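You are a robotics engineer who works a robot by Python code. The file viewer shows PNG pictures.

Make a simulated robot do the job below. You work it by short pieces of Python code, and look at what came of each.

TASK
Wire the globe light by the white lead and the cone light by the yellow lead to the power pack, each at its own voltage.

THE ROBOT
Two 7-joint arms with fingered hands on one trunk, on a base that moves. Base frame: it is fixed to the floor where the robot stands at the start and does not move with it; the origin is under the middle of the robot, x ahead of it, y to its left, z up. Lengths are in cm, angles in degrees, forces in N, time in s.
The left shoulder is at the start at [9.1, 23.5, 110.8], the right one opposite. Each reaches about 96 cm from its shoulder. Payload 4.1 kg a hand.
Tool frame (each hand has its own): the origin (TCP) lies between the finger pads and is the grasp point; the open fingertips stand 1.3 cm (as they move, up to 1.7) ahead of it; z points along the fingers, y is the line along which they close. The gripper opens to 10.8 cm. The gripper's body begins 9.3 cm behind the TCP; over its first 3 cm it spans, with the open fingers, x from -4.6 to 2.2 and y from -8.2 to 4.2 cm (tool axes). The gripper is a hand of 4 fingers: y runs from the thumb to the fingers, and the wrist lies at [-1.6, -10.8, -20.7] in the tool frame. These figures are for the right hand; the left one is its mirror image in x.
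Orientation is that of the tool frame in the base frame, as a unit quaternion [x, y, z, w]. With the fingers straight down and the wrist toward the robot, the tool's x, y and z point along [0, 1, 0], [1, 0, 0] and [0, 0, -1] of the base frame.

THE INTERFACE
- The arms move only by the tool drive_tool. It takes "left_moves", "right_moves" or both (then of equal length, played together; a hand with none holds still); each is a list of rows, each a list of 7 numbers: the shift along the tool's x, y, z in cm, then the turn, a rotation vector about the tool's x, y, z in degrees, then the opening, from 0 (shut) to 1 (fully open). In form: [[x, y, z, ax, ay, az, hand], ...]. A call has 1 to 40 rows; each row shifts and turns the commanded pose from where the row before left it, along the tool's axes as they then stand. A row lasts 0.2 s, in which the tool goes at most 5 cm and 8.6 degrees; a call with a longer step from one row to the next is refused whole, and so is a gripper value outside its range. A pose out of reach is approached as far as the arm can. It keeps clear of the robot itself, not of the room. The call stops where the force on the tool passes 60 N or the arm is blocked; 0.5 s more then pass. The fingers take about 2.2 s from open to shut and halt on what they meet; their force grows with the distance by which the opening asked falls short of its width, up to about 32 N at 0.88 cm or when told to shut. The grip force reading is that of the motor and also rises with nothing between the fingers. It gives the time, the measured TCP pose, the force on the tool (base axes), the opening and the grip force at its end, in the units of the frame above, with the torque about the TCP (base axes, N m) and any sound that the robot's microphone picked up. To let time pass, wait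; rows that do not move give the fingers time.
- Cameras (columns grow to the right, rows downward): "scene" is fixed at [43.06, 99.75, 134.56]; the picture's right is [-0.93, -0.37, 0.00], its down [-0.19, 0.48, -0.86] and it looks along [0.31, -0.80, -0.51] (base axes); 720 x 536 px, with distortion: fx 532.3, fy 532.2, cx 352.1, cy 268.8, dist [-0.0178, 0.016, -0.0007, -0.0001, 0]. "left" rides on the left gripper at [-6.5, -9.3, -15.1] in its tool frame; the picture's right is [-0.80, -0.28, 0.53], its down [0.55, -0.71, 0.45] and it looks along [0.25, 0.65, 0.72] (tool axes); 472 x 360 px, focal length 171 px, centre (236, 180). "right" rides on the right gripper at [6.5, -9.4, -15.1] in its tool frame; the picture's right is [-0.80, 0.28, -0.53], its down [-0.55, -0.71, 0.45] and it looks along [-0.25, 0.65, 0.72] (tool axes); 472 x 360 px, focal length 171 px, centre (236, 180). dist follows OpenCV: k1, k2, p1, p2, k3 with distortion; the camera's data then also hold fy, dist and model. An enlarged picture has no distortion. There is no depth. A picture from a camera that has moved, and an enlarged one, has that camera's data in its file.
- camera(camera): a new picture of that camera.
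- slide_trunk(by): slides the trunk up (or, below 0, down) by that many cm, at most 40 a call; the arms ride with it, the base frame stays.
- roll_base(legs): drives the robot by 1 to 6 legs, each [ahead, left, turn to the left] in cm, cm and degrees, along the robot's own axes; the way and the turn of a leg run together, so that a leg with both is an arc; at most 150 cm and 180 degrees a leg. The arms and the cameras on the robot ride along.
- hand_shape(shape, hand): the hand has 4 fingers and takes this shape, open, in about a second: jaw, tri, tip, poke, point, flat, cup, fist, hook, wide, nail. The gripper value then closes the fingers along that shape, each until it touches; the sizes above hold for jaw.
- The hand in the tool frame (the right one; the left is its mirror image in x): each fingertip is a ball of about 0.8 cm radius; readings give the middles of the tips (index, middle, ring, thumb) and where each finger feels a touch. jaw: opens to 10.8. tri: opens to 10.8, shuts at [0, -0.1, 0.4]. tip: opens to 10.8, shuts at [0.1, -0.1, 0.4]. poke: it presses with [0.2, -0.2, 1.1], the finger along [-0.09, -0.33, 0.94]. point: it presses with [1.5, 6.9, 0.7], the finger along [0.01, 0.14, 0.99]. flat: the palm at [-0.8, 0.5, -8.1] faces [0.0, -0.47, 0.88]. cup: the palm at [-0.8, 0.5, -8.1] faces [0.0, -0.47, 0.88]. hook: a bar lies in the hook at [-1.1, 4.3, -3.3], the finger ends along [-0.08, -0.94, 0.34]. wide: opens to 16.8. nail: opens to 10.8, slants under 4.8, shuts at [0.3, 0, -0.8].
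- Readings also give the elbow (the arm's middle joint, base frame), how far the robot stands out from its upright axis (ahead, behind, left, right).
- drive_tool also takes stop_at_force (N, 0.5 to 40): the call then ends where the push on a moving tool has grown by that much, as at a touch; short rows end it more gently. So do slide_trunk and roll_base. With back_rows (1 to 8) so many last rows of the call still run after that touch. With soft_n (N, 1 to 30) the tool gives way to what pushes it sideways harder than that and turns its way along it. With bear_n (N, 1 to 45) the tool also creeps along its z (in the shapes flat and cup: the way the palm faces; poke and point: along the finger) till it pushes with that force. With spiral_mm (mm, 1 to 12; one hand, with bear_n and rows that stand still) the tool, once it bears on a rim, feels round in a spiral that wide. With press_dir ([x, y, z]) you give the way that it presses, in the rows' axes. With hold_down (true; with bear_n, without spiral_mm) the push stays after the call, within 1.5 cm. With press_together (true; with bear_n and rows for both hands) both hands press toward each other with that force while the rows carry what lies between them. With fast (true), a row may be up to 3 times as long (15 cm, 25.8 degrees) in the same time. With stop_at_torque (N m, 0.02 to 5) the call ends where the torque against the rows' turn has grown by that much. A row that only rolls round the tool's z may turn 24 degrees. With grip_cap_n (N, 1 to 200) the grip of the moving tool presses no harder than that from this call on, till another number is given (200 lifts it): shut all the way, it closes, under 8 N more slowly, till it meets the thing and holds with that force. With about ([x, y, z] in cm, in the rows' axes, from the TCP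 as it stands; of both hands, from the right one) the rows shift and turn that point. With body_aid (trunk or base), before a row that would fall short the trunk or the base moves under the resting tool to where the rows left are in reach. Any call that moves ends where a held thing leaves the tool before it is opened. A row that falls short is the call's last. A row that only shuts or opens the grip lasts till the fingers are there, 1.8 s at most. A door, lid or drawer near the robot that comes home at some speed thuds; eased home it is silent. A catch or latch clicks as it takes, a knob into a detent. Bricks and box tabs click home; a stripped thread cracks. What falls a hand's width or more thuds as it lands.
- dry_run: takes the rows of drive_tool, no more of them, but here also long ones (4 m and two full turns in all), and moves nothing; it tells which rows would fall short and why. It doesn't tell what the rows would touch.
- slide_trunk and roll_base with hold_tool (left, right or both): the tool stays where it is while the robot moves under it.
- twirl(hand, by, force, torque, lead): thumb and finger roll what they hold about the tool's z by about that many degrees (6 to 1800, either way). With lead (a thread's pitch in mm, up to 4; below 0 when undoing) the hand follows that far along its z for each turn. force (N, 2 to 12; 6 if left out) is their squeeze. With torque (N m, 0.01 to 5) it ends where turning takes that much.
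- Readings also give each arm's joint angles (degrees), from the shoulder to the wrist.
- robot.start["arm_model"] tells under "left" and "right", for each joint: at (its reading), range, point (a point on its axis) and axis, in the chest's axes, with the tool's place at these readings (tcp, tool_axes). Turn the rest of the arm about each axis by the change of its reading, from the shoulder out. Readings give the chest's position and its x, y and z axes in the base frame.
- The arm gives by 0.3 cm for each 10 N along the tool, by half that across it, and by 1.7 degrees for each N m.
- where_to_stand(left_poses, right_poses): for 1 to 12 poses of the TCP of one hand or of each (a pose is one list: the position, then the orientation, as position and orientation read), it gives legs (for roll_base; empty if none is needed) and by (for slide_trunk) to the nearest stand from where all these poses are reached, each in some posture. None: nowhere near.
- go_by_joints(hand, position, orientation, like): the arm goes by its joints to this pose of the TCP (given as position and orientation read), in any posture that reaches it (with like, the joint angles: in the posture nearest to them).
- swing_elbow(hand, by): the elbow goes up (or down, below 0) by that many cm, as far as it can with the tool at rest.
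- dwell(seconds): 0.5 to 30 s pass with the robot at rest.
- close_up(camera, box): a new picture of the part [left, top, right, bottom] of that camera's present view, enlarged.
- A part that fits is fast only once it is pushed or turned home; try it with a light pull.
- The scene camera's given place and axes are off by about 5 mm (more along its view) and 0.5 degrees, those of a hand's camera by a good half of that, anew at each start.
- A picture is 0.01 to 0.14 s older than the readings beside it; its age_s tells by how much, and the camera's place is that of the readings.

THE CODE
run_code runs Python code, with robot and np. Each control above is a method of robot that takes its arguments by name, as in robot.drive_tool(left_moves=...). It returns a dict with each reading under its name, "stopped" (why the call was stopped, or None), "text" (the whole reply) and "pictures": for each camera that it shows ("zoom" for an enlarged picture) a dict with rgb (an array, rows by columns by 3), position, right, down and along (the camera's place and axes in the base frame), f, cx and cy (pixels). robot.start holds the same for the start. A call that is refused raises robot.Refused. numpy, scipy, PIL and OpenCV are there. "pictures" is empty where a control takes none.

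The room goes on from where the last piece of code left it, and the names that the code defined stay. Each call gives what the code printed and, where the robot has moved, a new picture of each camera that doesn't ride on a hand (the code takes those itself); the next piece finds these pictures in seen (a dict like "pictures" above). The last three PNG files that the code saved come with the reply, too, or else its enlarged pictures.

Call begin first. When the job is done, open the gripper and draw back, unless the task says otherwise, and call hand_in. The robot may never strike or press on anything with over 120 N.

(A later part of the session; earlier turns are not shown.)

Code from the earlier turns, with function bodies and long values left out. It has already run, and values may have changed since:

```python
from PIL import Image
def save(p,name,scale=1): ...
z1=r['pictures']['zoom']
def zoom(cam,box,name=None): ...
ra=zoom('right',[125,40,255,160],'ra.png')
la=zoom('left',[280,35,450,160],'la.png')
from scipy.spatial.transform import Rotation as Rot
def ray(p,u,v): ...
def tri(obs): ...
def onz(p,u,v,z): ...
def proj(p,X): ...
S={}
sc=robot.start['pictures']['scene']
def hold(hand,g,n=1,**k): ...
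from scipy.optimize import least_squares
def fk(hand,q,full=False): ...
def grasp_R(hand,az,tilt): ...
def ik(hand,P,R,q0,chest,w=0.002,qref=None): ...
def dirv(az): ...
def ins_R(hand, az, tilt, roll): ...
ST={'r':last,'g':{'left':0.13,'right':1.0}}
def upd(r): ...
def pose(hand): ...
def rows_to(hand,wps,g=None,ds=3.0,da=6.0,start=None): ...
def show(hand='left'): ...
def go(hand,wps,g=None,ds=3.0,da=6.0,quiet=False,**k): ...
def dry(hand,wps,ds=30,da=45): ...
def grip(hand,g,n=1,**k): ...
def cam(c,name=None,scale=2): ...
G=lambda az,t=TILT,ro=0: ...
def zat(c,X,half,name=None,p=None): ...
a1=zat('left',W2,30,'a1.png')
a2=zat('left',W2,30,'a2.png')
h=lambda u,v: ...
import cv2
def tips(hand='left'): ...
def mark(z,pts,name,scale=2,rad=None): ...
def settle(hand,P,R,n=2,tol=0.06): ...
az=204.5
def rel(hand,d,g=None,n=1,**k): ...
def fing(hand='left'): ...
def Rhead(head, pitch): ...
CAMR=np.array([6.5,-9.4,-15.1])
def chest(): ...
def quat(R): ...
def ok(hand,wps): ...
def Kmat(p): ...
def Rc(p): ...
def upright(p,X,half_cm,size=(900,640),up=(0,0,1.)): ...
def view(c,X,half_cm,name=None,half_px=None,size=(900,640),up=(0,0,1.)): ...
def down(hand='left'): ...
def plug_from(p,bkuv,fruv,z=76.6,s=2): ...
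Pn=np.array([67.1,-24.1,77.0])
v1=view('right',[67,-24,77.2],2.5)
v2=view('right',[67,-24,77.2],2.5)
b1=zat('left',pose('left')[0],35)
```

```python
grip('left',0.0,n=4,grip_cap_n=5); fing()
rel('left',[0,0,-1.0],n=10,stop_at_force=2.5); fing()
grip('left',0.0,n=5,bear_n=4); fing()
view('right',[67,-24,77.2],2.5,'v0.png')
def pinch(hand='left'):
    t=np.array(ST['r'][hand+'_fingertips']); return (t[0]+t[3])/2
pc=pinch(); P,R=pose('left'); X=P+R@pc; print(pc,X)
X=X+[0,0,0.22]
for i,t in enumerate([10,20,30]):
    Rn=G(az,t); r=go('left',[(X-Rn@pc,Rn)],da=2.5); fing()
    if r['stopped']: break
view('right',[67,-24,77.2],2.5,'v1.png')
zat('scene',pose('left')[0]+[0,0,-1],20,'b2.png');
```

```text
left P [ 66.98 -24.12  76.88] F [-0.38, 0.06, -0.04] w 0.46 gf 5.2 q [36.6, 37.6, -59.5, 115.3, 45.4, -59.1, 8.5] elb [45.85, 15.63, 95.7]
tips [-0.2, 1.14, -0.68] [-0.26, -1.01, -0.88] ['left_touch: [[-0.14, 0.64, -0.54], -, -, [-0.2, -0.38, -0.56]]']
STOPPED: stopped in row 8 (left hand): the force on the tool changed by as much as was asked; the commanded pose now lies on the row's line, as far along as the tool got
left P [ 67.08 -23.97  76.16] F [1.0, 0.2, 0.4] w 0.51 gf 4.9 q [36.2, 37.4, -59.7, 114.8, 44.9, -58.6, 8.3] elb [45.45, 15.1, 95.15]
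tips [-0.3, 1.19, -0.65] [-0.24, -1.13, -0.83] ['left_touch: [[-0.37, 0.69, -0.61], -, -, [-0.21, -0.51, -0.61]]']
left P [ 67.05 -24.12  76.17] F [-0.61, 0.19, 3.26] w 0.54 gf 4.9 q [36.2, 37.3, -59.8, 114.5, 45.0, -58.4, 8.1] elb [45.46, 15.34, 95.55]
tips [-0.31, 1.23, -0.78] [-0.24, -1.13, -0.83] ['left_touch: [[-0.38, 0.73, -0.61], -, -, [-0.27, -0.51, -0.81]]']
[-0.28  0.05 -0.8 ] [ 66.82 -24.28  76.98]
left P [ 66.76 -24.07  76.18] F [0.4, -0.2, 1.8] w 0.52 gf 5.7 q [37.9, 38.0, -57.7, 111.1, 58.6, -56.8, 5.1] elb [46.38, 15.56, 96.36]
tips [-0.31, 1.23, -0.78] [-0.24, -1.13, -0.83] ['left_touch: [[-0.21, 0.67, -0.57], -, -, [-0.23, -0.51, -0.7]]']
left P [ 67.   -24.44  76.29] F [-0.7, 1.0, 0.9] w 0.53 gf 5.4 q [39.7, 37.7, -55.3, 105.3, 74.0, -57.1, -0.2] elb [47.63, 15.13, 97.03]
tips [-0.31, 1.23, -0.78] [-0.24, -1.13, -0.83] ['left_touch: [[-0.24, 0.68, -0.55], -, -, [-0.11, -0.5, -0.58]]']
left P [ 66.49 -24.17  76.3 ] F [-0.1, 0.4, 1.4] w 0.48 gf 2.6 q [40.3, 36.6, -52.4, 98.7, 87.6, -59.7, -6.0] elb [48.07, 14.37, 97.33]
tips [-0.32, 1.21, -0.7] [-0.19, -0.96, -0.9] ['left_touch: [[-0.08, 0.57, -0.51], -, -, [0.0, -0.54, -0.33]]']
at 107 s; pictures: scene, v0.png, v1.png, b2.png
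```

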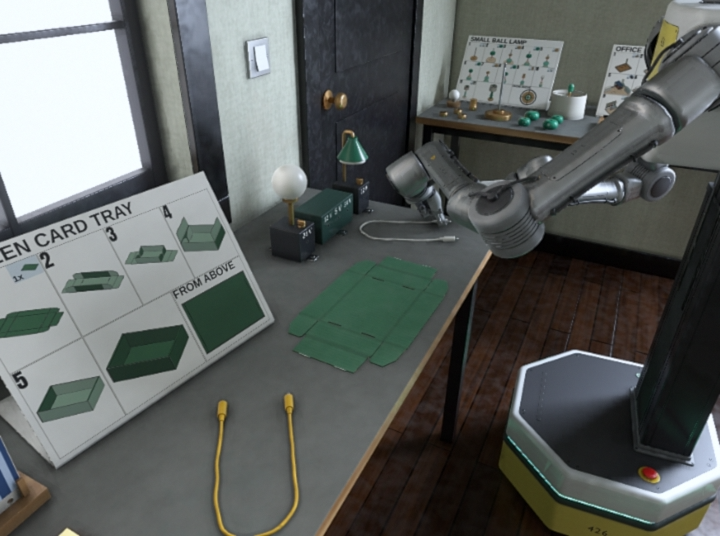

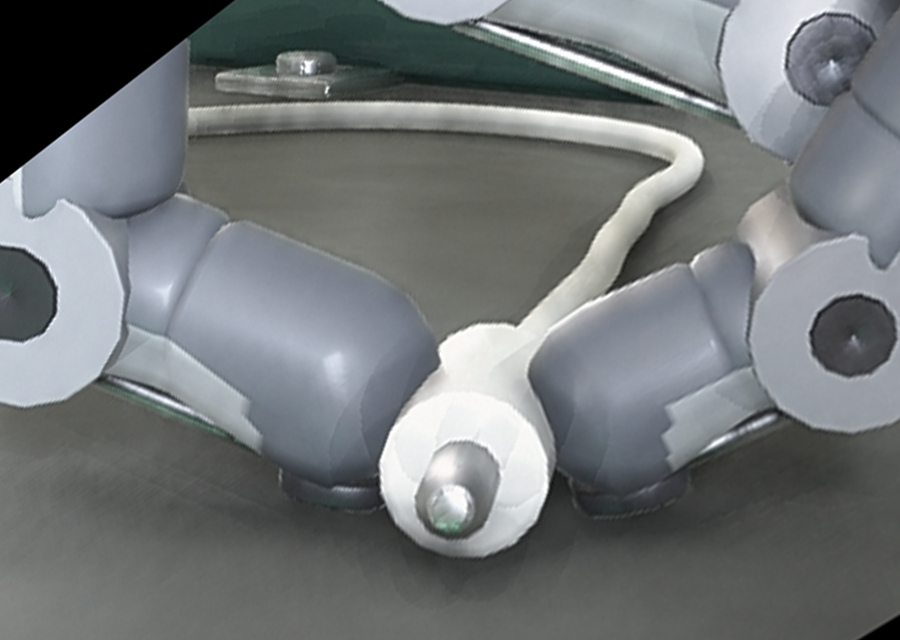

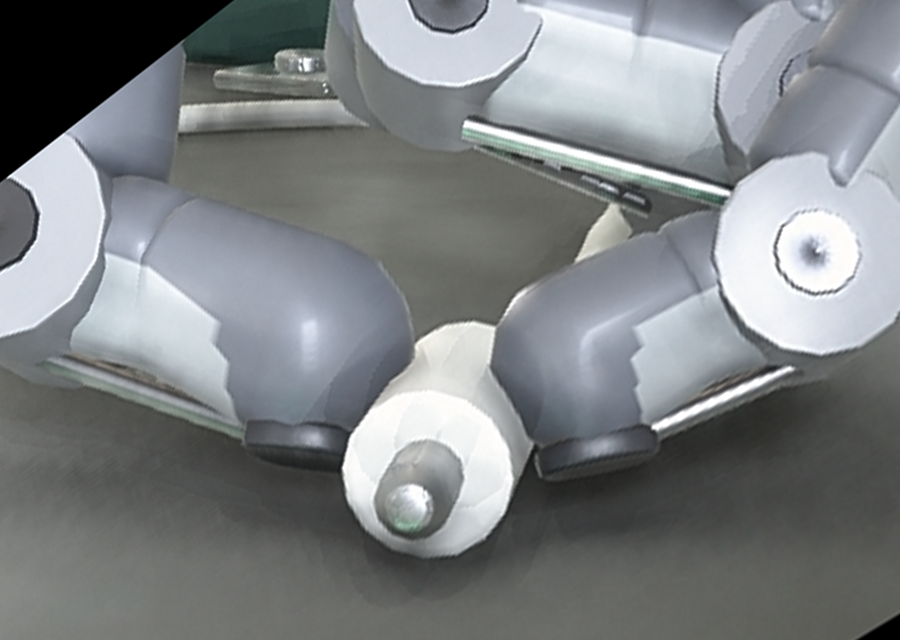

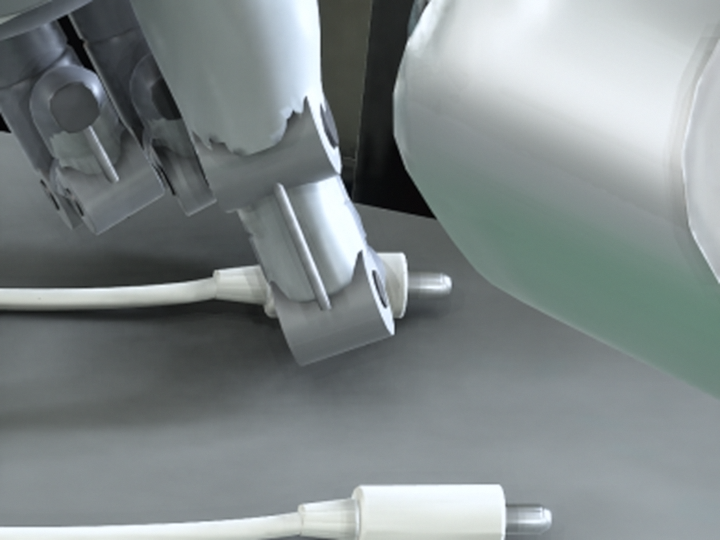

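```python
grip('left',0.22,grip_cap_n=5)
rel('left',[0,0,5],n=2)
NRM=dirv(-5.1); LAT=np.array([-NRM[1],NRM[0],0]); UP=np.array([0,0,1.])
for k in S: S[k]=S[k].copy(); S[k][2]=80.1
def rectify(z,X,half=2.0,ppc=80,e1=None,e2=None):
    e1=-LAT if e1 is None else e1; e2=-UP if e2 is None else e2
    n=int(2*half*ppc); o=np.array(X)-half*e1-half*e2
    M=Kmat(z)@Rc(z)@np.column_stack([e1/ppc,e2/ppc,o-z['position']])
    # pixel centres at +0.5
    T=np.array([[1,0,-0.5],[0,1,-0.5],[0,0,1.]]);Ti=np.linalg.inv(T)
    im=cv2.warpPerspective(np.ascontiguousarray(z['rgb']).astype(np.uint8),T@M@Ti,(n,n),flags=cv2.INTER_CUBIC|cv2.WARP_INVERSE_MAP)
    return im,(lambda u,v:o+e1*(u+0.5)/ppc+e2*(v+0.5)/ppc)
wp=[([66,-15,90],G(260,15)),([72,-9,84],G(330,10)),([76,-9,84],G(355,10))]
if ok('left',wp): go('left',wp)
p=cam('left','l.png')
ims=[]
for k in S:
    z=zat('left',S[k],30,None,p); ims.append(rectify(z,S[k])[0])
Image.fromarray(np.hstack(ims)).save('s.png')
```

```text
left P [ 66.49 -24.18  76.25] F [-0.19, 0.39, 0.59] w 2.29 gf 0.1 q [40.3, 36.6, -52.5, 98.7, 87.5, -59.6, -6.0] elb [48.07, 14.37, 97.33]
left P [ 66.52 -24.19  81.36] F [0.9, -0.1, -0.3] w 2.27 gf 0.1 q [42.6, 38.9, -50.6, 104.1, 88.2, -61.8, -0.4] elb [48.87, 15.46, 99.17]
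left P [76.04 -9.07 83.8 ] F [-0.3, -0.3, 0.0] w 2.27 gf 0.1 q [63.0, 38.7, -78.5, 107.9, 51.4, -115.6, 167.9] elb [56.03, 11.54, 108.4]
at 115 s; pictures: scene, l.png, s.png
```

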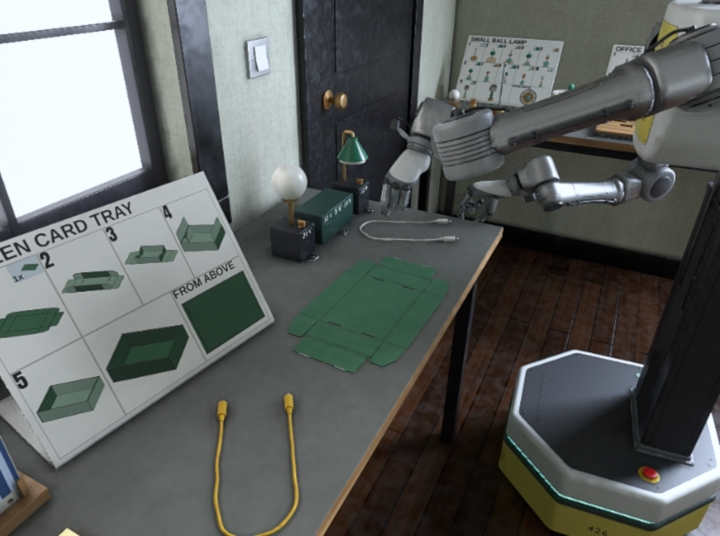

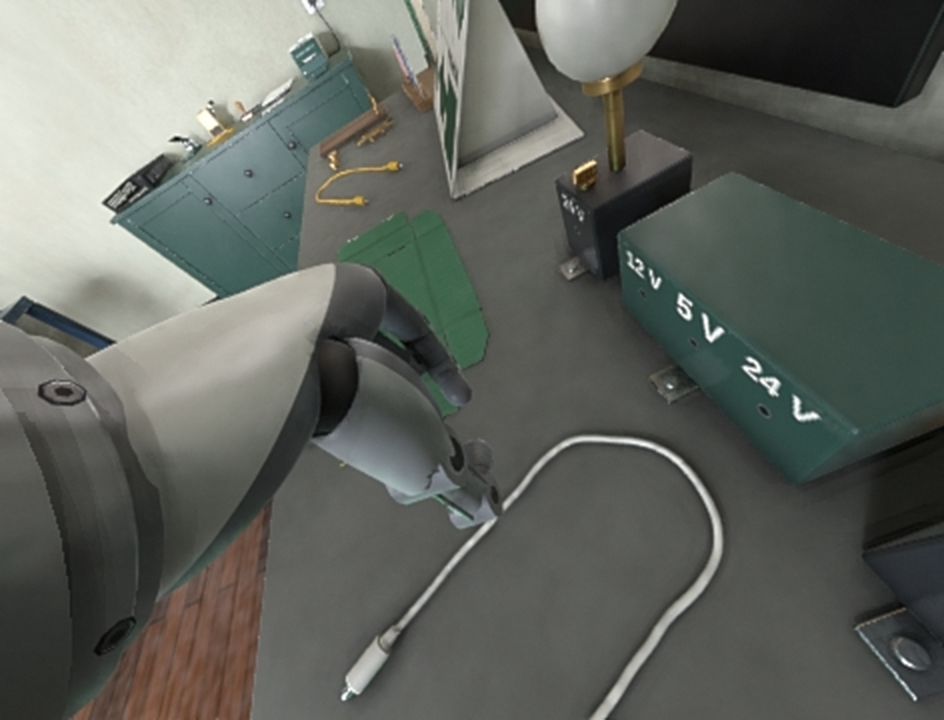

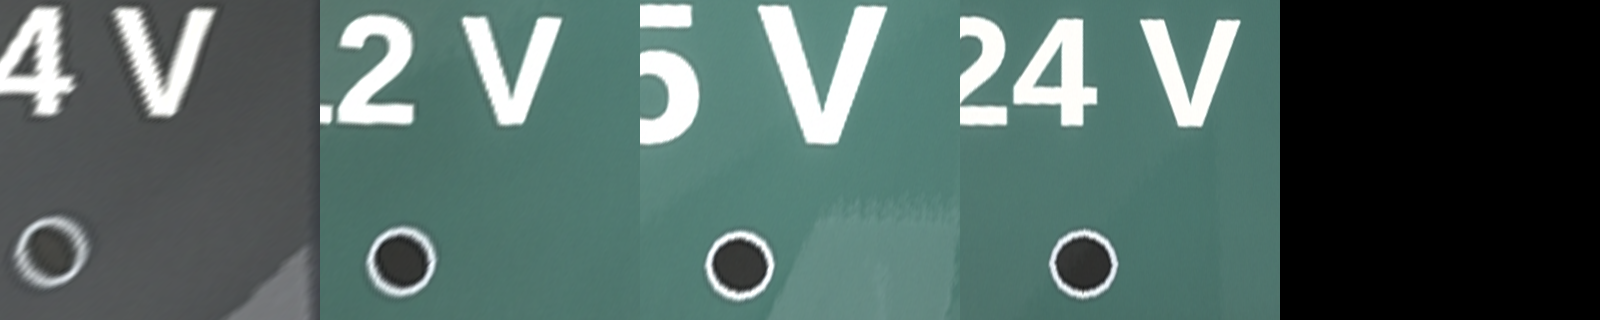

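```python
def find_ring(z,X,half=2.0,ppc=80):
    im,back=rectify(z,X,half,ppc); g=im.astype(np.float32).min(2)
    n=int(0.6*ppc); yy,xx=np.mgrid[-n:n+1,-n:n+1]; rr=np.hypot(xx,yy)/ppc
    T=(np.exp(-((rr-0.375)/0.045)**2)-0.45*(rr<0.3)).astype(np.float32)
    c=cv2.matchTemplate(cv2.GaussianBlur(g,(0,0),1),T,cv2.TM_CCOEFF_NORMED)
    _,s,_,(u,v)=cv2.minMaxLoc(c)
    Xw=back(u+n,v+n); cv2.circle(im,(u+n,v+n),int(0.5*ppc),(255,0,0),1)
    return proj(z,Xw),s,im,Xw
OBS=[]
def slim(z): return {k:(np.array(v,float) if k in('position','right','down','along') else v) for k,v in z.items() if k!='rgb'}
def survey(c,keys=None,thr=0.55):
    p=sc if c=='scene' else cam(c); ims=[]
    for k in (keys or S):
        q=np.array(S[k])-p['position']
        u,v=proj(p,S[k]); W,H=(720,536) if c=='scene' else (472,360)
        if q@p['along']<=0 or not(5<u<W-5 and 5<v<H-5) or (q@NRM)/np.linalg.norm(q)<0.15: continue
        z=zat(c,S[k],30 if c!='scene' else 25,None,p); uv,s,im,Xw=find_ring(z,S[k])
        print(k,round(s,2),end='; ')
        if s>thr: OBS.append((c,k,slim(z),uv)); ims.append(cv2.resize(im,(160,160)))
    print()
    return np.hstack(ims+[np.zeros((160,160,3),np.uint8)]*(5-len(ims)))
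for k in S: S[k]=S[k]+[-0.7,0,-0.2]
r=upd(robot.swing_elbow(hand='left',by=-14)); show()
rowsim=[survey('left')]
for P,R in [([76,-20,83],G(355,25)),([78,0,83],G(355,30)),([74,-8,82],G(320,35)),([80,-4,84],G(280,30)),([76,-16,88],G(270,20))]:
    if ok('left',[(P,R)]):
        go('left',[(P,R)]); upd(robot.dwell(seconds=0.5)); rowsim.append(survey('left'))
Image.fromarray(np.vstack(rowsim)).save('s.png')
```

```text
left P [76.06 -9.07 83.79] F [0.1, -0.9, -0.1] w 2.27 gf 0.0 q [63.0, 38.7, -78.5, 107.9, 51.3, -115.6, 167.8] elb [56.03, 11.75, 108.43]
globe 0.77; p12 0.86; p5 0.87; p24 0.86; 
left hand would fall short: row 1 (row 1: joint 6, 7 at its end (1 is at the shoulder); short by 7.4 cm and 10.0 degrees; another posture of the arm reaches the last pose; with body_aid the robot looks for a place from which the rows are in reach)
left fingertips at the last pose, as now bent (base frame): [[76.1, -17.9, 83.9], [73.0, -20.1, 87.5], [71.0, -20.3, 87.5], [75.5, -22.0, 83.9]]
left P [78.   -0.12 83.18] F [-0.3, -0.1, -0.4] w 2.27 gf 0.1 q [53.4, 51.0, -80.6, 114.6, 26.1, -104.7, 172.8] elb [50.16, 19.97, 106.86]
globe 0.84; p12 0.87; p5 0.87; p24 0.86; 
left P [74.09 -7.79 81.75] F [-1.0, 0.0, -0.5] w 2.27 gf 0.0 q [39.6, 53.6, -76.9, 122.2, -0.2, -83.4, 149.9] elb [43.8, 23.1, 102.37]
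globe 0.83; p12 0.87; p5 0.87; p24 0.86; cone 0.86; 
left P [80.01 -4.08 84.24] F [0.1, -0.3, 0.0] w 2.27 gf 0.1 q [53.3, 68.3, -84.2, 109.2, 18.8, -30.9, 115.1] elb [44.46, 27.48, 113.95]
globe 0.19; p12 0.86; p5 0.87; p24 0.84; cone 0.88; 
left P [ 76.01 -16.06  88.04] F [-0.1, -0.1, 0.4] w 2.27 gf 0.1 q [67.3, 59.6, -91.3, 120.6, 25.5, -50.0, 109.8] elb [51.39, 22.23, 116.42]
globe 0.27; p12 0.16; p5 0.16; p24 0.19; cone 0.87;
at 125 s; pictures: scene, s.png
```

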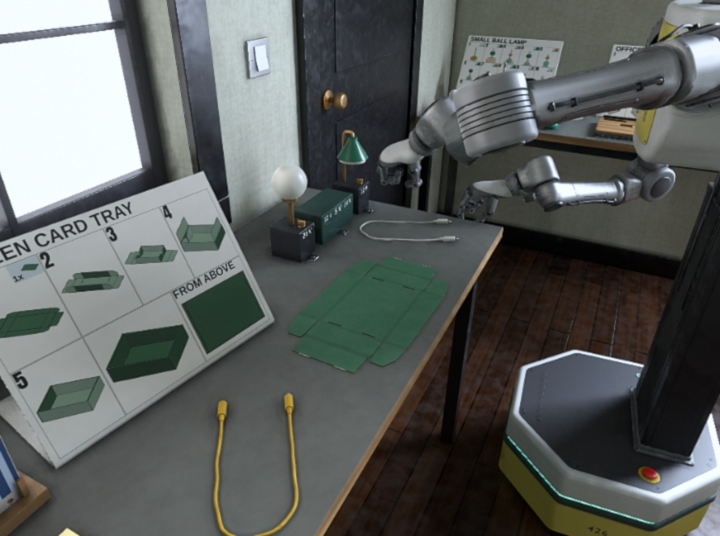

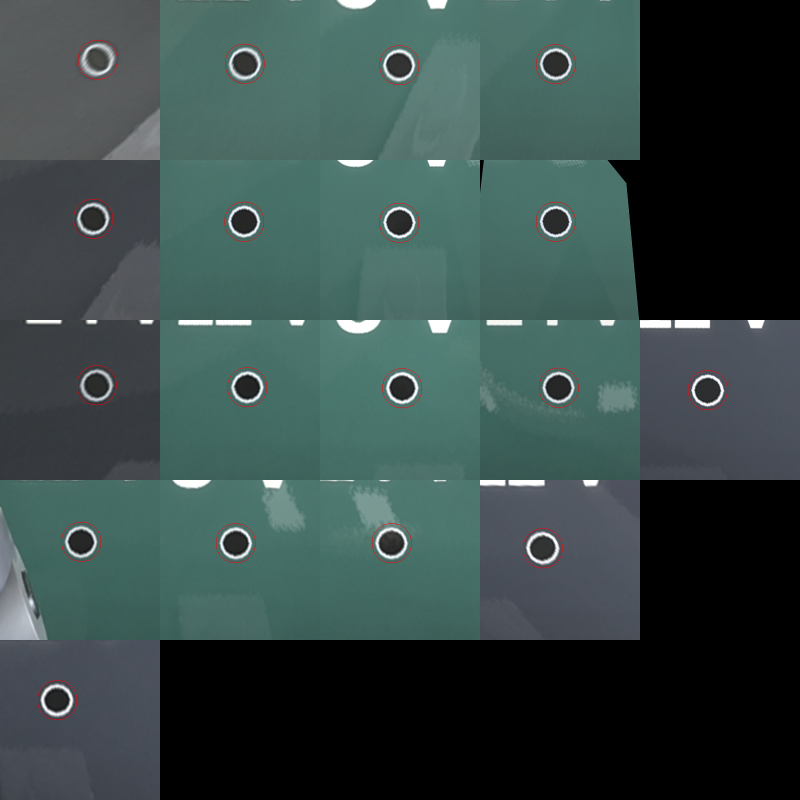

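```python
rowsim=[]
go('left',[([72,2,96],G(270,10))]); rowsim.append(survey('left'))
rowsim.append(survey('scene')); rowsim.append(survey('right'))
for P,R in [([66,-44,84],Rhead(10,20)),([76,-38,90],Rhead(30,15)),([74,-26,88],Rhead(20,30)),([76,-36,88],Rhead(70,20))]:
    if ok('right',[(P,R)]):
        go('right',[(P,R)]); upd(robot.dwell(seconds=0.5)); rowsim.append(survey('right'))
Image.fromarray(np.vstack(rowsim)).save('s.png')
CAL={c:np.zeros(6) for c in('left','right','scene')}
def fix(c,z,cal=None):
    # cal: shift and turn in the camera's own axes
    cal=CAL[c] if cal is None else cal
    q=dict(z); M=Rc(z).T; q['position']=z['position']+M@cal[:3]
    M2=M@Rot.from_rotvec(np.radians(cal[3:])).as_matrix(); q['right'],q['down'],q['along']=M2.T
    return q
keys=list(S)
def resid(x):
    cal={c:x[6*i:6*i+6] for i,c in enumerate(('left','right','scene'))}; X={k:x[18+3*i:21+3*i] for i,k in enumerate(keys)}
    out=[]
    for c,k,z,uv in OBS:
        q=fix(c,z,cal[c]); D=np.linalg.norm(X[k]-q['position'])
        out+=list((proj(q,X[k])-uv)/z['f']*((X[k]-q['position'])@q['along'])/(0.08 if c!='scene' else 0.03))
    out+=list(x[:3]/0.25)+list(x[3:6]/0.3)+list(x[6:9]/0.25)+list(x[9:12]/0.3)+list(x[12:15]/0.7)+list(x[15:18]/0.5)
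    return np.array(out)
sol=least_squares(resid,np.r_[np.zeros(18),np.concatenate([S[k] for k in keys])])
for i,c in enumerate(('left','right','scene')): print(c,sol.x[6*i:6*i+6])
for i,k in enumerate(keys): print(k,sol.x[18+3*i:21+3*i])
print('rms',np.sqrt(np.mean(sol.fun[:-18]**2)),len(OBS))
```

```text
left P [72.05  1.96 96.01] F [-0.8, 0.4, -0.2] w 2.27 gf 0.0 q [76.4, 87.2, -96.4, 131.9, 40.5, -43.9, 90.1] elb [38.85, 30.72, 127.61]
globe 0.49; p12 0.86; p5 0.88; p24 0.87; cone 0.87; 
globe 0.87; p12 0.9; p5 0.83; p24 0.89; cone 0.89; 
p5 0.88; p24 0.84; cone 0.83; 
right P [ 66.14 -44.08  83.96] F [0.9, -0.4, 0.6] w 2.28 gf 0.2 q [2.7, 28.8, -36.2, 132.8, -9.2, -69.6, 40.1] elb [25.73, -67.82, 85.24]
globe 0.81; p12 0.84; p5 0.86; p24 0.86; cone 0.81; 
right P [ 75.93 -37.92  90.13] F [0.1, -0.3, -1.0] w 2.28 gf 0.1 q [27.5, 33.7, -35.5, 123.5, 23.6, -71.0, 29.9] elb [41.69, -69.1, 91.75]
globe 0.8; p12 0.84; p5 0.86; p24 0.86; cone 0.87; 
right P [ 73.98 -26.16  87.94] F [0.9, 1.0, 1.1] w 2.28 gf 0.0 q [18.8, 12.7, -45.8, 115.9, -17.3, -63.5, 40.4] elb [36.26, -56.26, 84.59]
globe 0.83; p12 0.85; p5 0.86; p24 0.87; cone 0.88; 
right P [ 75.99 -36.    87.91] F [-0.3, 0.3, -0.2] w 2.28 gf 0.0 q [48.8, 55.8, -59.6, 112.0, 82.1, -31.0, -15.4] elb [47.36, -77.38, 107.82]
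globe 0.69; p12 0.79; p5 0.82; p24 0.84; cone 0.79; 
left [ 0.06  0.07 -0.11  0.29  0.05 -0.07]
right [ 0.17 -0.42 -0.21  0.07  0.06 -0.1 ]
scene [ 0.23 -0.36  0.04  0.53  0.02 -0.18]
globe [90.8   4.91 80.29]
p12 [89.92 -4.53 80.27]
p5 [89.47 -9.49 80.26]
p24 [ 89.   -14.46  80.25]
cone [ 88.13 -23.9   80.24]
rms 0.5363599024664719 50
at 136 s; pictures: scene, s.png
```

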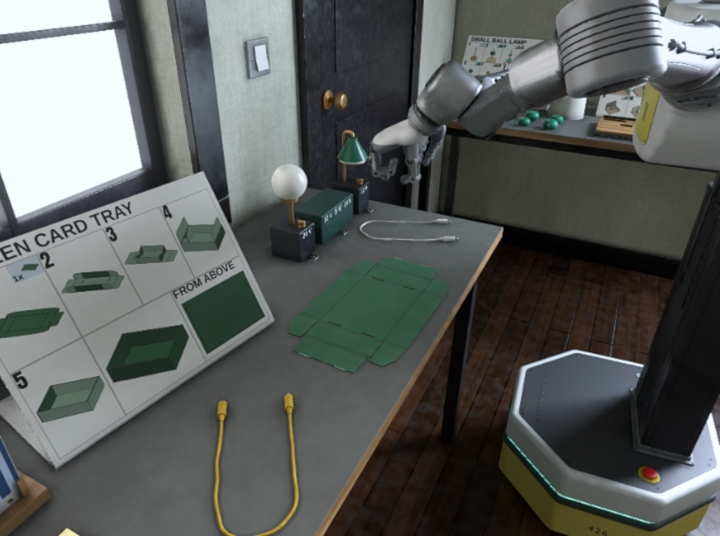

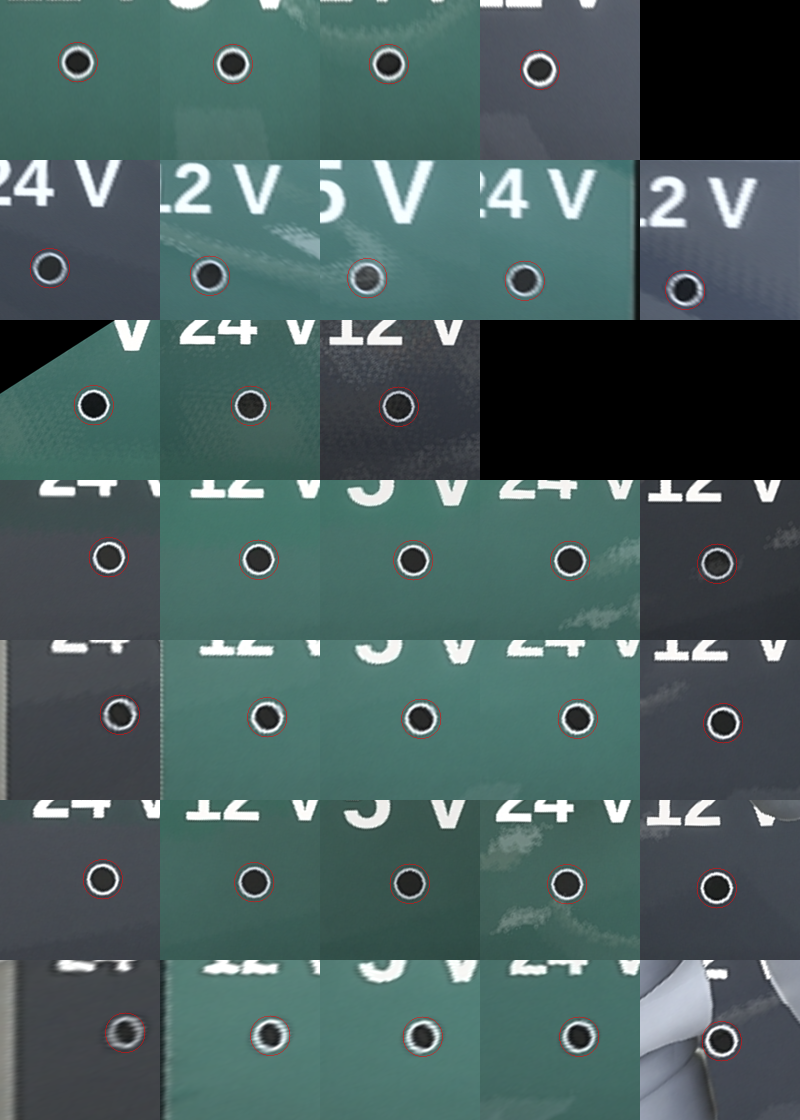

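```python
for i,c in enumerate(('left','right','scene')): CAL[c]=sol.x[6*i:6*i+6].copy()
for i,k in enumerate(keys): S[k]=sol.x[18+3*i:21+3*i].copy()
NAZ=354.7; NRM=dirv(NAZ); LAT=np.array([-NRM[1],NRM[0],0])
sc0=sc; sc=fix('scene',sc0)
def cam(c,name=None,scale=2):
    p=fix(c,robot.camera(camera=c)['pictures'][c])
    if name: save(p,name,scale)
    return p
def zoom(c,box,name=None):
    z=fix(c,robot.close_up(camera=c,box=[float(b) for b in box])['pictures']['zoom'])
    if name: save(z,name)
    return z
F=fix
print('globe',tri([(F('scene',z1),114,210),(F('left',la),45,158)]), 'r',57/z1['f']*np.linalg.norm(np.array([95,4,93])-z1['position']))
print('cone rim',tri([(F('scene',z1),311,140),(F('right',ra),393,222)]),'r',44/z1['f']*np.linalg.norm(np.array([92,-24,89])-z1['position']), 'top',tri([(F('scene',z1),319,64),(F('right',ra),428,169)]))
print('plug',tri([(F('left',a1),*h(371,413)),(F('left',a2),*h(407,337.5))]))
def ikb(hand,P,R,q0,base,zc=119.4,w=0.002):
    Rb=Rot.from_euler('z',base[2],degrees=True).as_matrix(); c=np.array([base[0]+0.5,base[1],zc])
    q,e=ik(hand,Rb.T@(np.array(P)-c),Rb.T@R,q0,np.zeros(3),w)
    return q,e,Rb@fk(hand,q,True)[2][3]+c
for base in [(14,-27,0),(18,-33,25),(20,-38,35)]:
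    print(base); q=np.array([36,37,-60,115,45,-58,8.])
    for n,P,a,ro in [('w2',[67,-24,76],205,0),('w1',[63,-15,76],205,0),('mid',[70,-5,82],280,0),('globe',[88.5,5,79.5],355,10),('p12',[88,-4.4,79.5],355,10),('p24',[87,-14.3,79.5],355,20),('cone',[86,-23.7,79.5],355,10)]:
        q,e,el=ikb('left',P,G(a,8,ro),q,base); print(n,q.round(0),round(e,2),el)
```

```text
globe (array([94.77,  4.37, 93.82]), array([0.14, 0.14])) r 3.820621383872076
cone rim (array([ 92.33, -24.33,  89.8 ]), array([0.07, 0.07])) r 3.5581162832953352 top (array([ 91.52, -23.85,  96.25]), array([0.21, 0.21]))
plug (array([ 68.05, -23.5 ,  77.09]), array([0.02, 0.02]))
(14, -27, 0)
w2 [ 38.  38. -59. 111.  56. -56.   6.] 0.0 [46.45 15.53 96.48]
w1 [ 31.  51. -56. 120.  60. -52.   2.] 0.0 [40.99 23.29 99.15]
mid [ 17.  40. -37. 125.  14. -85.  66.] 0.0 [34.95 19.28 91.24]
globe [  43.   22.  -27.   68.   10. -101.  111.] 0.0 [50.92  6.31 95.91]
p12 [  45.   13.  -28.   67.    5. -106.  115.] 0.0 [51.63  0.19 95.11]
p24 [  46.    6.  -26.   68.    9. -106.  120.] 0.0 [51.66 -4.51 94.94]
cone [  53.   -4.  -35.   55.    5. -108.  128.] 0.0 [ 52.59 -12.26  97.71]
(18, -33, 25)
w2 [ 48.  20. -66.  99.  66. -61. -10.] 0.0 [40.29  9.91 96.49]
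w1 [ 45.  33. -64. 108.  72. -59. -15.] 0.0 [34.81 17.   97.97]
mid [ 31.  25. -47. 113.  19. -81.  52.] 0.0 [30.14 12.05 90.57]
globe [ 63.   3. -49.  42.  22. -85. 108.] 0.0 [ 49.5    0.26 103.22]
p12 [ 63.  -1. -56.  47.  25. -90. 117.] 0.0 [ 49.9   -2.92 102.78]
p24 [ 65.  -4. -59.  51.  36. -91. 125.] 0.0 [ 50.42  -4.82 103.32]
cone [ 73. -16. -75.  41.  44. -91. 136.] 0.0 [ 51.59 -13.56 106.49]
(20, -38, 35)
w2 [ 51.  15. -66.  95.  72. -63. -20.] 0.0 [37.21  5.68 96.96]
w1 [ 49.  27. -65. 102.  79. -63. -26.] 0.0 [31.82 12.1  98.45]
mid [ 35.  21. -48. 108.  24. -77.  44.] 0.0 [27.82  7.07 91.19]
globe [  80.   -6. -102.   22.   77.  -64.  107.] 0.16 [ 50.35  -6.96 110.1 ]
p12 [ 81.  -4. -96.  41.  67. -72. 123.] 0.0 [ 50.42  -5.83 111.12]
p24 [ 81.  -5. -90.  48.  69. -75. 129.] 0.0 [ 50.64  -6.98 111.05]
cone [ 83. -19. -95.  41.  65. -81. 136.] 0.0 [ 51.05 -16.15 110.51]
at 136 s; pictures: none, as the robot has not moved
```

```python
wp=[([64,-55,96],Rhead(20,10))]
if ok('right',wp): go('right',wp)
wp=[([70,-8,96],G(270,10))]
if ok('left',wp): go('left',wp)
r=upd(robot.roll_base(legs=[[0,0,20]])); print(r['robot x, y, heading'])
def roll_to(x,y,hd=None):
    x0,y0,h0=ST['r']['robot x, y, heading']; d=Rot.from_euler('z',-h0,degrees=True).apply([x-x0,y-y0,0])
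    r=upd(robot.roll_base(legs=[[float(d[0]),float(d[1]),0.0]]))
    if hd is not None and abs(hd-r['robot x, y, heading'][2])>1: r=upd(robot.roll_base(legs=[[0,0,float(hd-r['robot x, y, heading'][2])]]))
    print(r['robot x, y, heading'],r['stands out'])
roll_to(18,-30); show(); show('right')
r=upd(robot.swing_elbow(hand='left',by=-20)); show()
wp=[([68,-14,88],G(235,8)),([69,-28,81],G(204.5,8,-3))]
if ok('left',wp): go('left',wp)
upd(robot.dwell(seconds=0.5))
a1=zat('left',[66.8,-24.2,76.65],30,'a1.png')
```

```text
right P [ 64.09 -54.81  95.68] F [0.8, -0.1, 0.7] w 2.28 gf 0.0 q [64.4, 95.3, -95.0, 144.4, 12.5, -40.0, 84.8] elb [32.77, -87.31, 126.53]
left P [69.83 -7.79 95.66] F [-0.4, 0.4, -0.8] w 2.27 gf 0.1 q [77.3, 75.7, -95.6, 138.2, 33.8, -58.4, 103.8] elb [45.46, 27.43, 125.55]
[14.1, -26.95, 20.3]
[18.0, -30.07, 20.4] [61.7, 28.9, 62.3, 68.2]
left P [63.44  7.19 95.95] F [-1.0, 0.1, -0.2] w 2.27 gf 0.2 q [77.7, 75.8, -95.7, 138.4, 34.2, -58.6, 103.7] elb [28.49, 31.71, 125.58]
right P [ 74.33 -38.96  95.85] F [0.3, -0.2, 0.4] w 2.28 gf 0.1 q [63.8, 95.1, -95.0, 144.2, 11.6, -40.0, 85.2] elb [56.76, -79.97, 126.77]
left P [63.45  7.21 95.91] F [-0.6, 0.3, -0.6] w 2.27 gf 0.1 q [38.6, 59.6, -44.0, 137.8, 38.8, -84.2, 77.8] elb [26.36, 29.81, 106.58]
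left P [ 69.07 -28.01  80.99] F [0.0, 0.0, 0.8] w 2.27 gf 0.0 q [57.0, 21.6, -71.7, 103.4, 66.0, -52.5, 3.0] elb [47.01, 11.78, 101.18]
at 151 s; pictures: scene, a1.png
```

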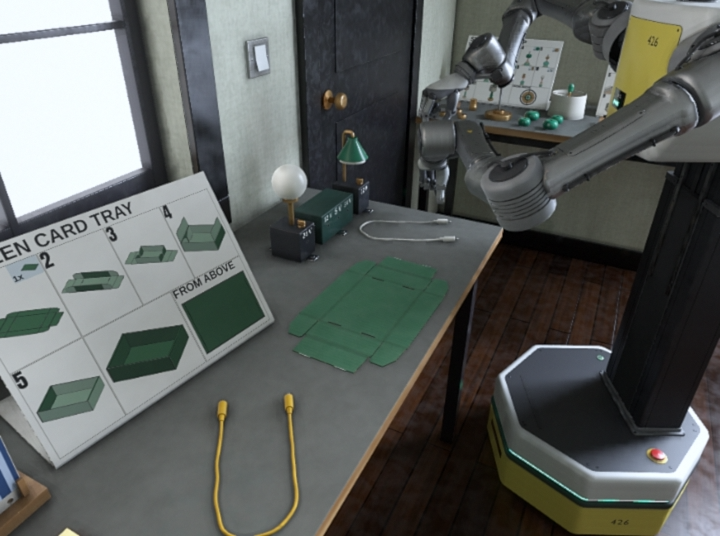

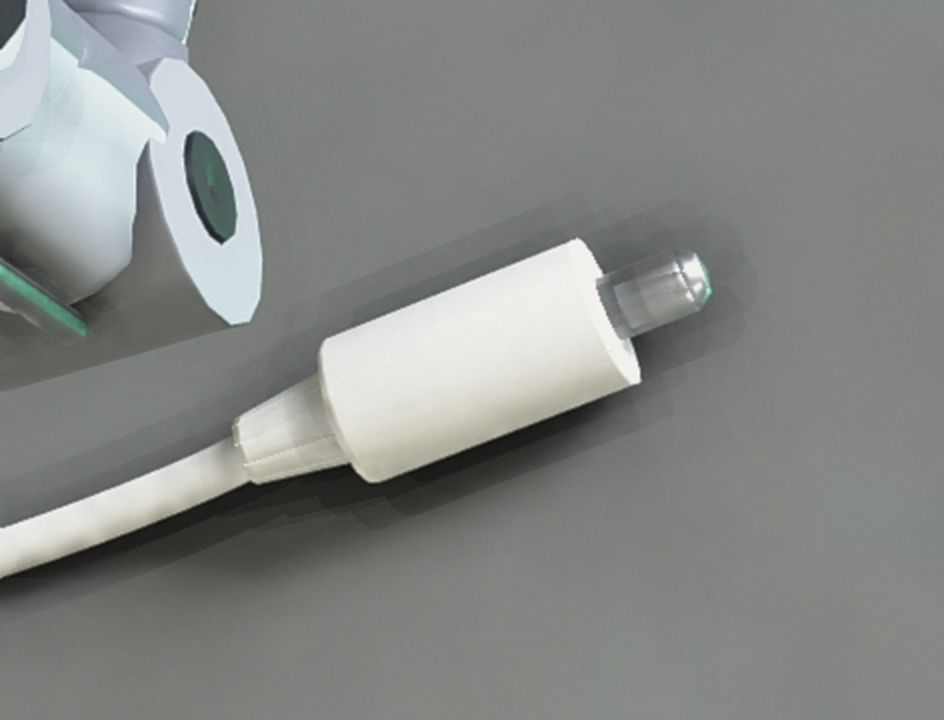

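```python
ZP=76.65
C,paz,L=plug_from(a1,(349,412),(608.5,311),ZP); print(C,paz,L)
print('dia',np.linalg.norm(onz(a1,*h(324,341),ZP)-onz(a1,*h(374,483),ZP)),'tip',np.linalg.norm(onz(a1,*h(704,275),ZP)-onz(a1,*h(608.5,311),ZP)))
wp=[([78,-52,92],Rhead(30,15))]
if ok('right',wp): go('right',wp)
upd(robot.swing_elbow(hand='right',by=-30)); show('right')
Rr=Rhead(5,25); Pr=np.array([51,-35.5,81.5])-Rr@CAMR; print(Pr)
wp=[([72,-50,76],Rr),(Pr,Rr)]
if ok('right',wp): go('right',wp)
PC=np.array([-0.25,0.03,-0.83])  # pinch point in the tool frame, nail shape
def nail_down(C,paz,back=0.45,tilt=8,roll=-3,press=6):
    Rg=G(paz,tilt,roll); X=C-back*dirv(paz); X[2]=76.9
    P=X-Rg@PC
    go('left',[(P+[0,0,3],Rg)],quiet=True); go('left',[(P+[0,0,0.5],Rg)],ds=1,quiet=True)
    e=P+[0,0,0.5]-pose('left')[0]; e[2]=0
    if np.linalg.norm(e)>0.15: rel('left',0.7*e)
    rel('left',[0,0,-1.0],n=10,stop_at_force=2.5)
    grip('left',ST['g']['left'],n=6,bear_n=press,press_dir=down()); fing()
nail_down(C,paz)
view('right',C+[0,0,0.5],2.5,'v0.png')
b1=zat('left',C,35); mark(b1,tips()[[0,3]],'b1.png',rad=0.8)
```

```text
[ 66.75 -24.18  76.65] 201.34706393118762 2.574428268107283
dia 1.278900872040508 tip 0.911340054533752
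right P [ 78.15 -52.01  92.08] F [-0.1, 0.1, 0.3] w 2.28 gf 0.1 q [43.0, 106.7, -88.4, 129.3, -25.1, -23.3, 117.6] elb [49.43, -83.66, 129.47]
right P [ 78.13 -52.04  92.06] F [0.2, -0.2, -0.1] w 2.28 gf 0.1 q [-17.7, 70.4, -1.7, 137.6, 31.6, -47.4, 42.4] elb [41.0, -85.66, 106.8]
[ 66.41 -40.68  71.79]
right P [ 66.11 -40.54  71.72] F [0.4, 0.4, 0.2] w 2.28 gf 0.1 q [-28.4, 12.2, -24.4, 118.7, -47.4, -41.7, 57.4] elb [19.6, -61.23, 85.3]
STOPPED: stopped in row 5 (left hand): the force on the tool changed by as much as was asked; the commanded pose now lies on the row's line, as far along as the tool got
left P [ 67.21 -23.94  76.06] F [-0.3, 0.2, 0.1] w 2.27 gf 0.0 q [53.7, 25.7, -74.1, 102.5, 69.7, -48.6, -6.8] elb [44.32, 14.49, 100.24]
left P [ 67.4  -24.04  76.07] F [-0.83, 0.52, 5.22] w 2.36 gf 0.1 q [53.7, 25.5, -74.2, 102.1, 69.7, -48.5, -7.0] elb [44.39, 14.57, 100.03]
tips [-0.13, 1.96, -0.67] [-0.03, -2.05, -0.93] ['left_touch: [-, -, -, [0.39, -1.51, -0.1]]']
at 163 s; pictures: scene, v0.png, b1.png
```

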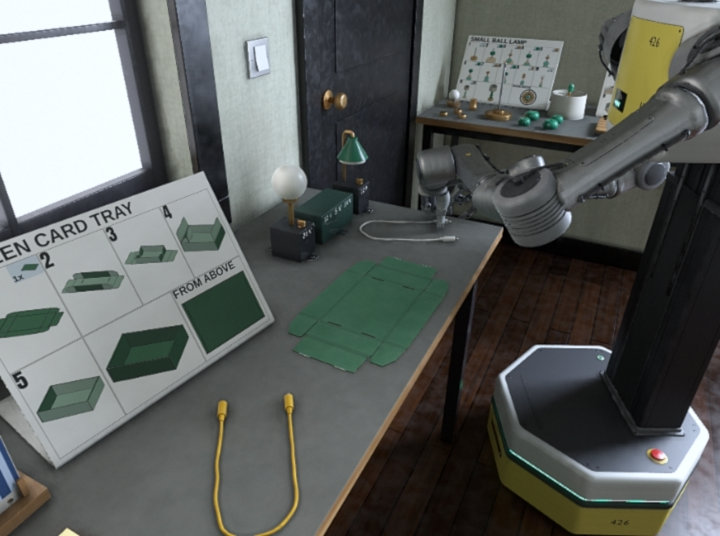

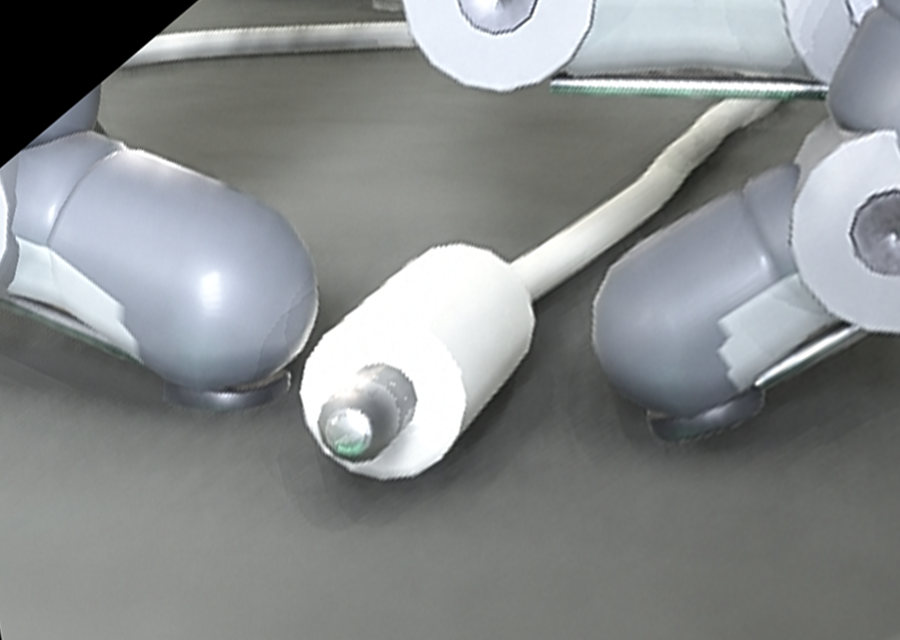

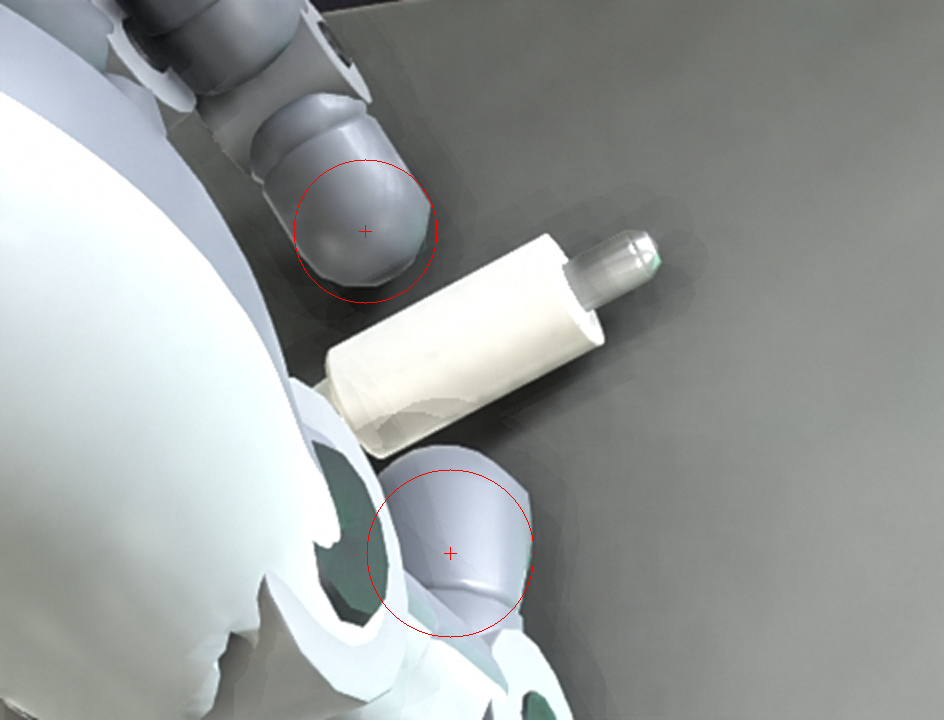

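```python
def close_lift(cap=6,press=6):
    r=grip('left',0.0,n=3,grip_cap_n=cap,bear_n=press,press_dir=down()); fing()
    r=rel('left',[0,0,1.2],n=6); fing()
    return r
close_lift()
view('right',C+[0,0,1.2],2.5,'v0.png')
b1=zat('left',tips()[[0,3]].mean(0),35); mark(b1,tips()[[0,3]],'b1.png',rad=0.8)
zat('scene',pose('left')[0],20,'b2.png');
```

```text
left P [ 67.37 -23.95  76.03] F [-0.1, -0.17, 4.65] w 1.0 gf 6.4 q [53.6, 25.6, -74.2, 102.1, 69.9, -48.4, -7.2] elb [44.45, 14.34, 100.27]
tips [-0.33, 1.0, -0.76] [-0.09, -1.38, -0.93] ['left_touch: [[-0.22, 0.47, -0.66], -, -, [-0.08, -1.02, -0.62]]']
left P [ 67.39 -23.94  76.98] F [0.4, -0.4, 0.3] w 0.9 gf 6.1 q [54.1, 26.0, -73.7, 103.3, 69.9, -49.1, -6.2] elb [44.42, 14.57, 100.26]
tips [-0.32, 1.12, -0.81] [-0.11, -1.28, -0.95] ['left_touch: [[-0.27, 0.54, -0.68], -, -, [-0.11, -0.75, -0.84]]']
at 166 s; pictures: scene, v0.png, b1.png, b2.png
```

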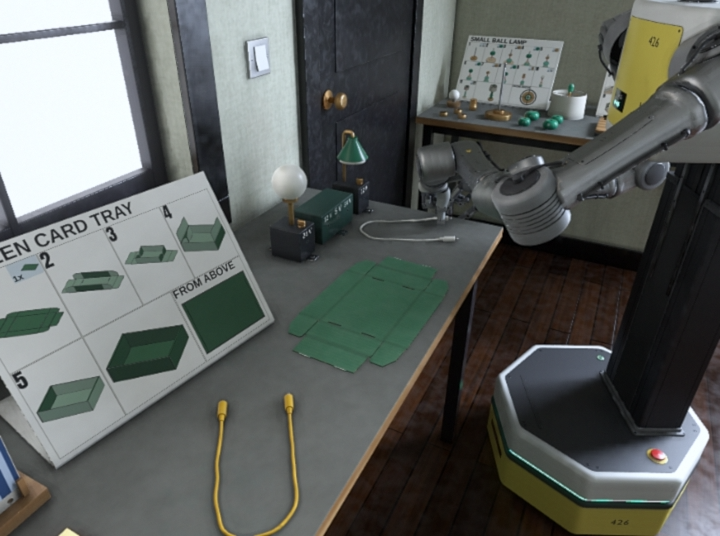

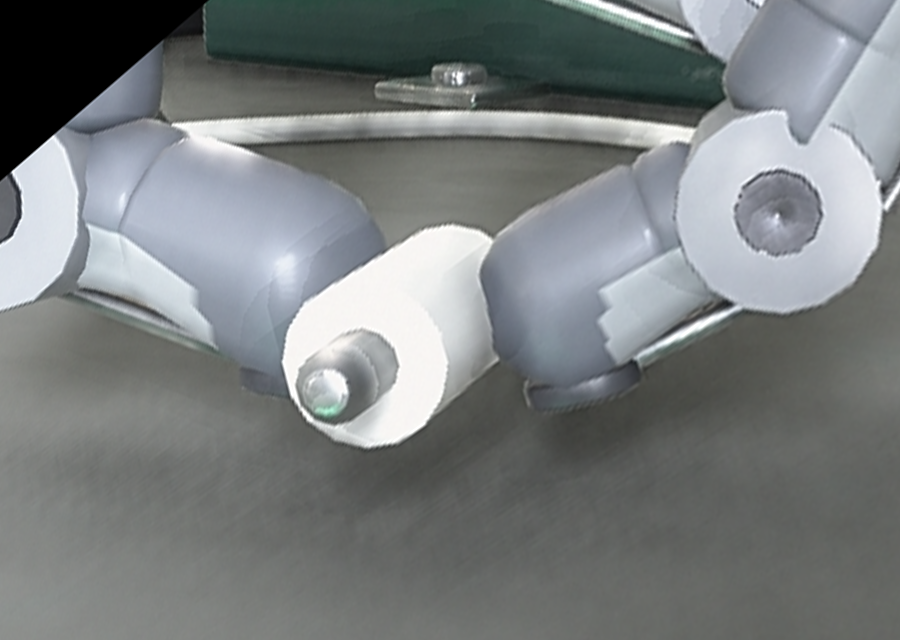

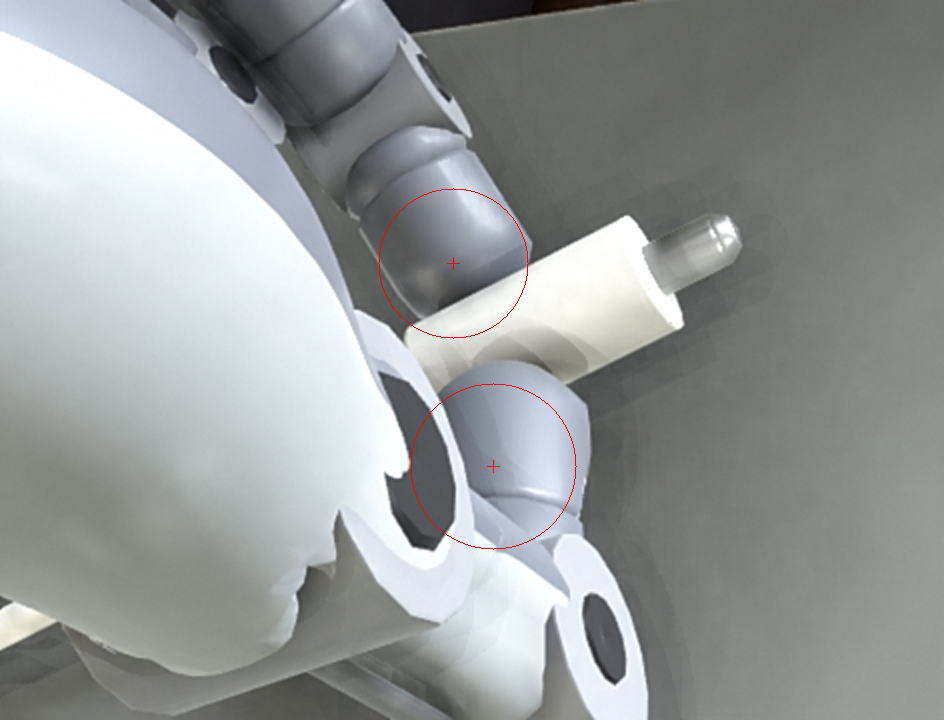

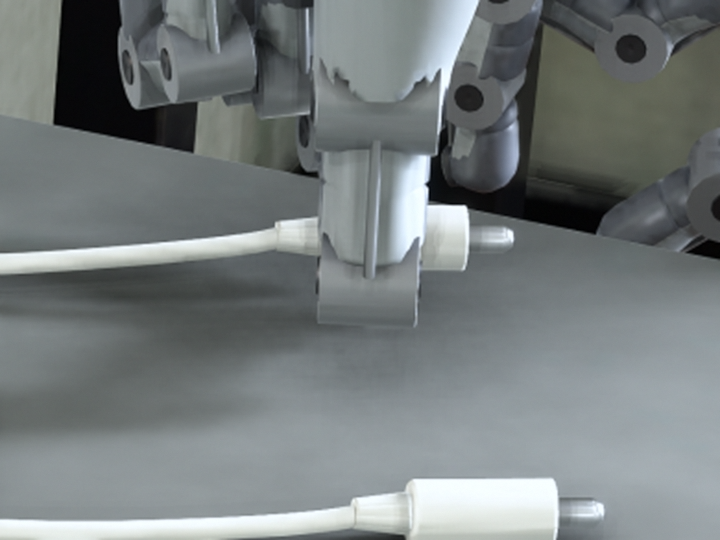

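```python
grip('left',0.0,n=3,grip_cap_n=8); fing()
wp=[([67,-23,84],G(205,8)),([70,-16,95],G(240,8)),([70,-5,99],G(285,8))]
wp2=[([68,6,95],G(330,8)),([70,10,86],G(NAZ,8)),([80,6,81],G(NAZ,8)),([88.8,5.1,79.5],G(NAZ,8))]
if ok('left',wp+wp2): go('left',wp,ds=1.5,da=4); fing()
zoom('scene',[290,90,530,270],'s.png')
b1=zat('left',tips()[[0,3]].mean(0),35,'b1.png')
```

```text
left P [ 67.38 -23.93  76.97] F [0.04, 0.06, -0.19] w 0.8 gf 8.2 q [54.1, 26.0, -73.7, 103.3, 70.0, -49.1, -6.2] elb [44.51, 14.5, 100.84]
tips [-0.28, 0.96, -0.77] [-0.11, -1.28, -0.95] ['left_touch: [[-0.17, 0.47, -0.75], -, -, [-0.03, -0.7, -0.81]]']
left P [70.03 -5.19 99.06] F [-0.7, -0.4, -0.2] w 0.8 gf 3.8 q [57.0, 42.5, -55.0, 131.0, 40.1, -94.3, 82.9] elb [40.8, 23.55, 107.42]
tips [-0.28, 0.96, -0.77] [-0.11, -1.28, -0.95] ['left_touch: [[-0.26, 0.48, -0.66], -, -, [-0.21, -0.52, -0.82]]']
at 173 s; pictures: scene, s.png, b1.png
```

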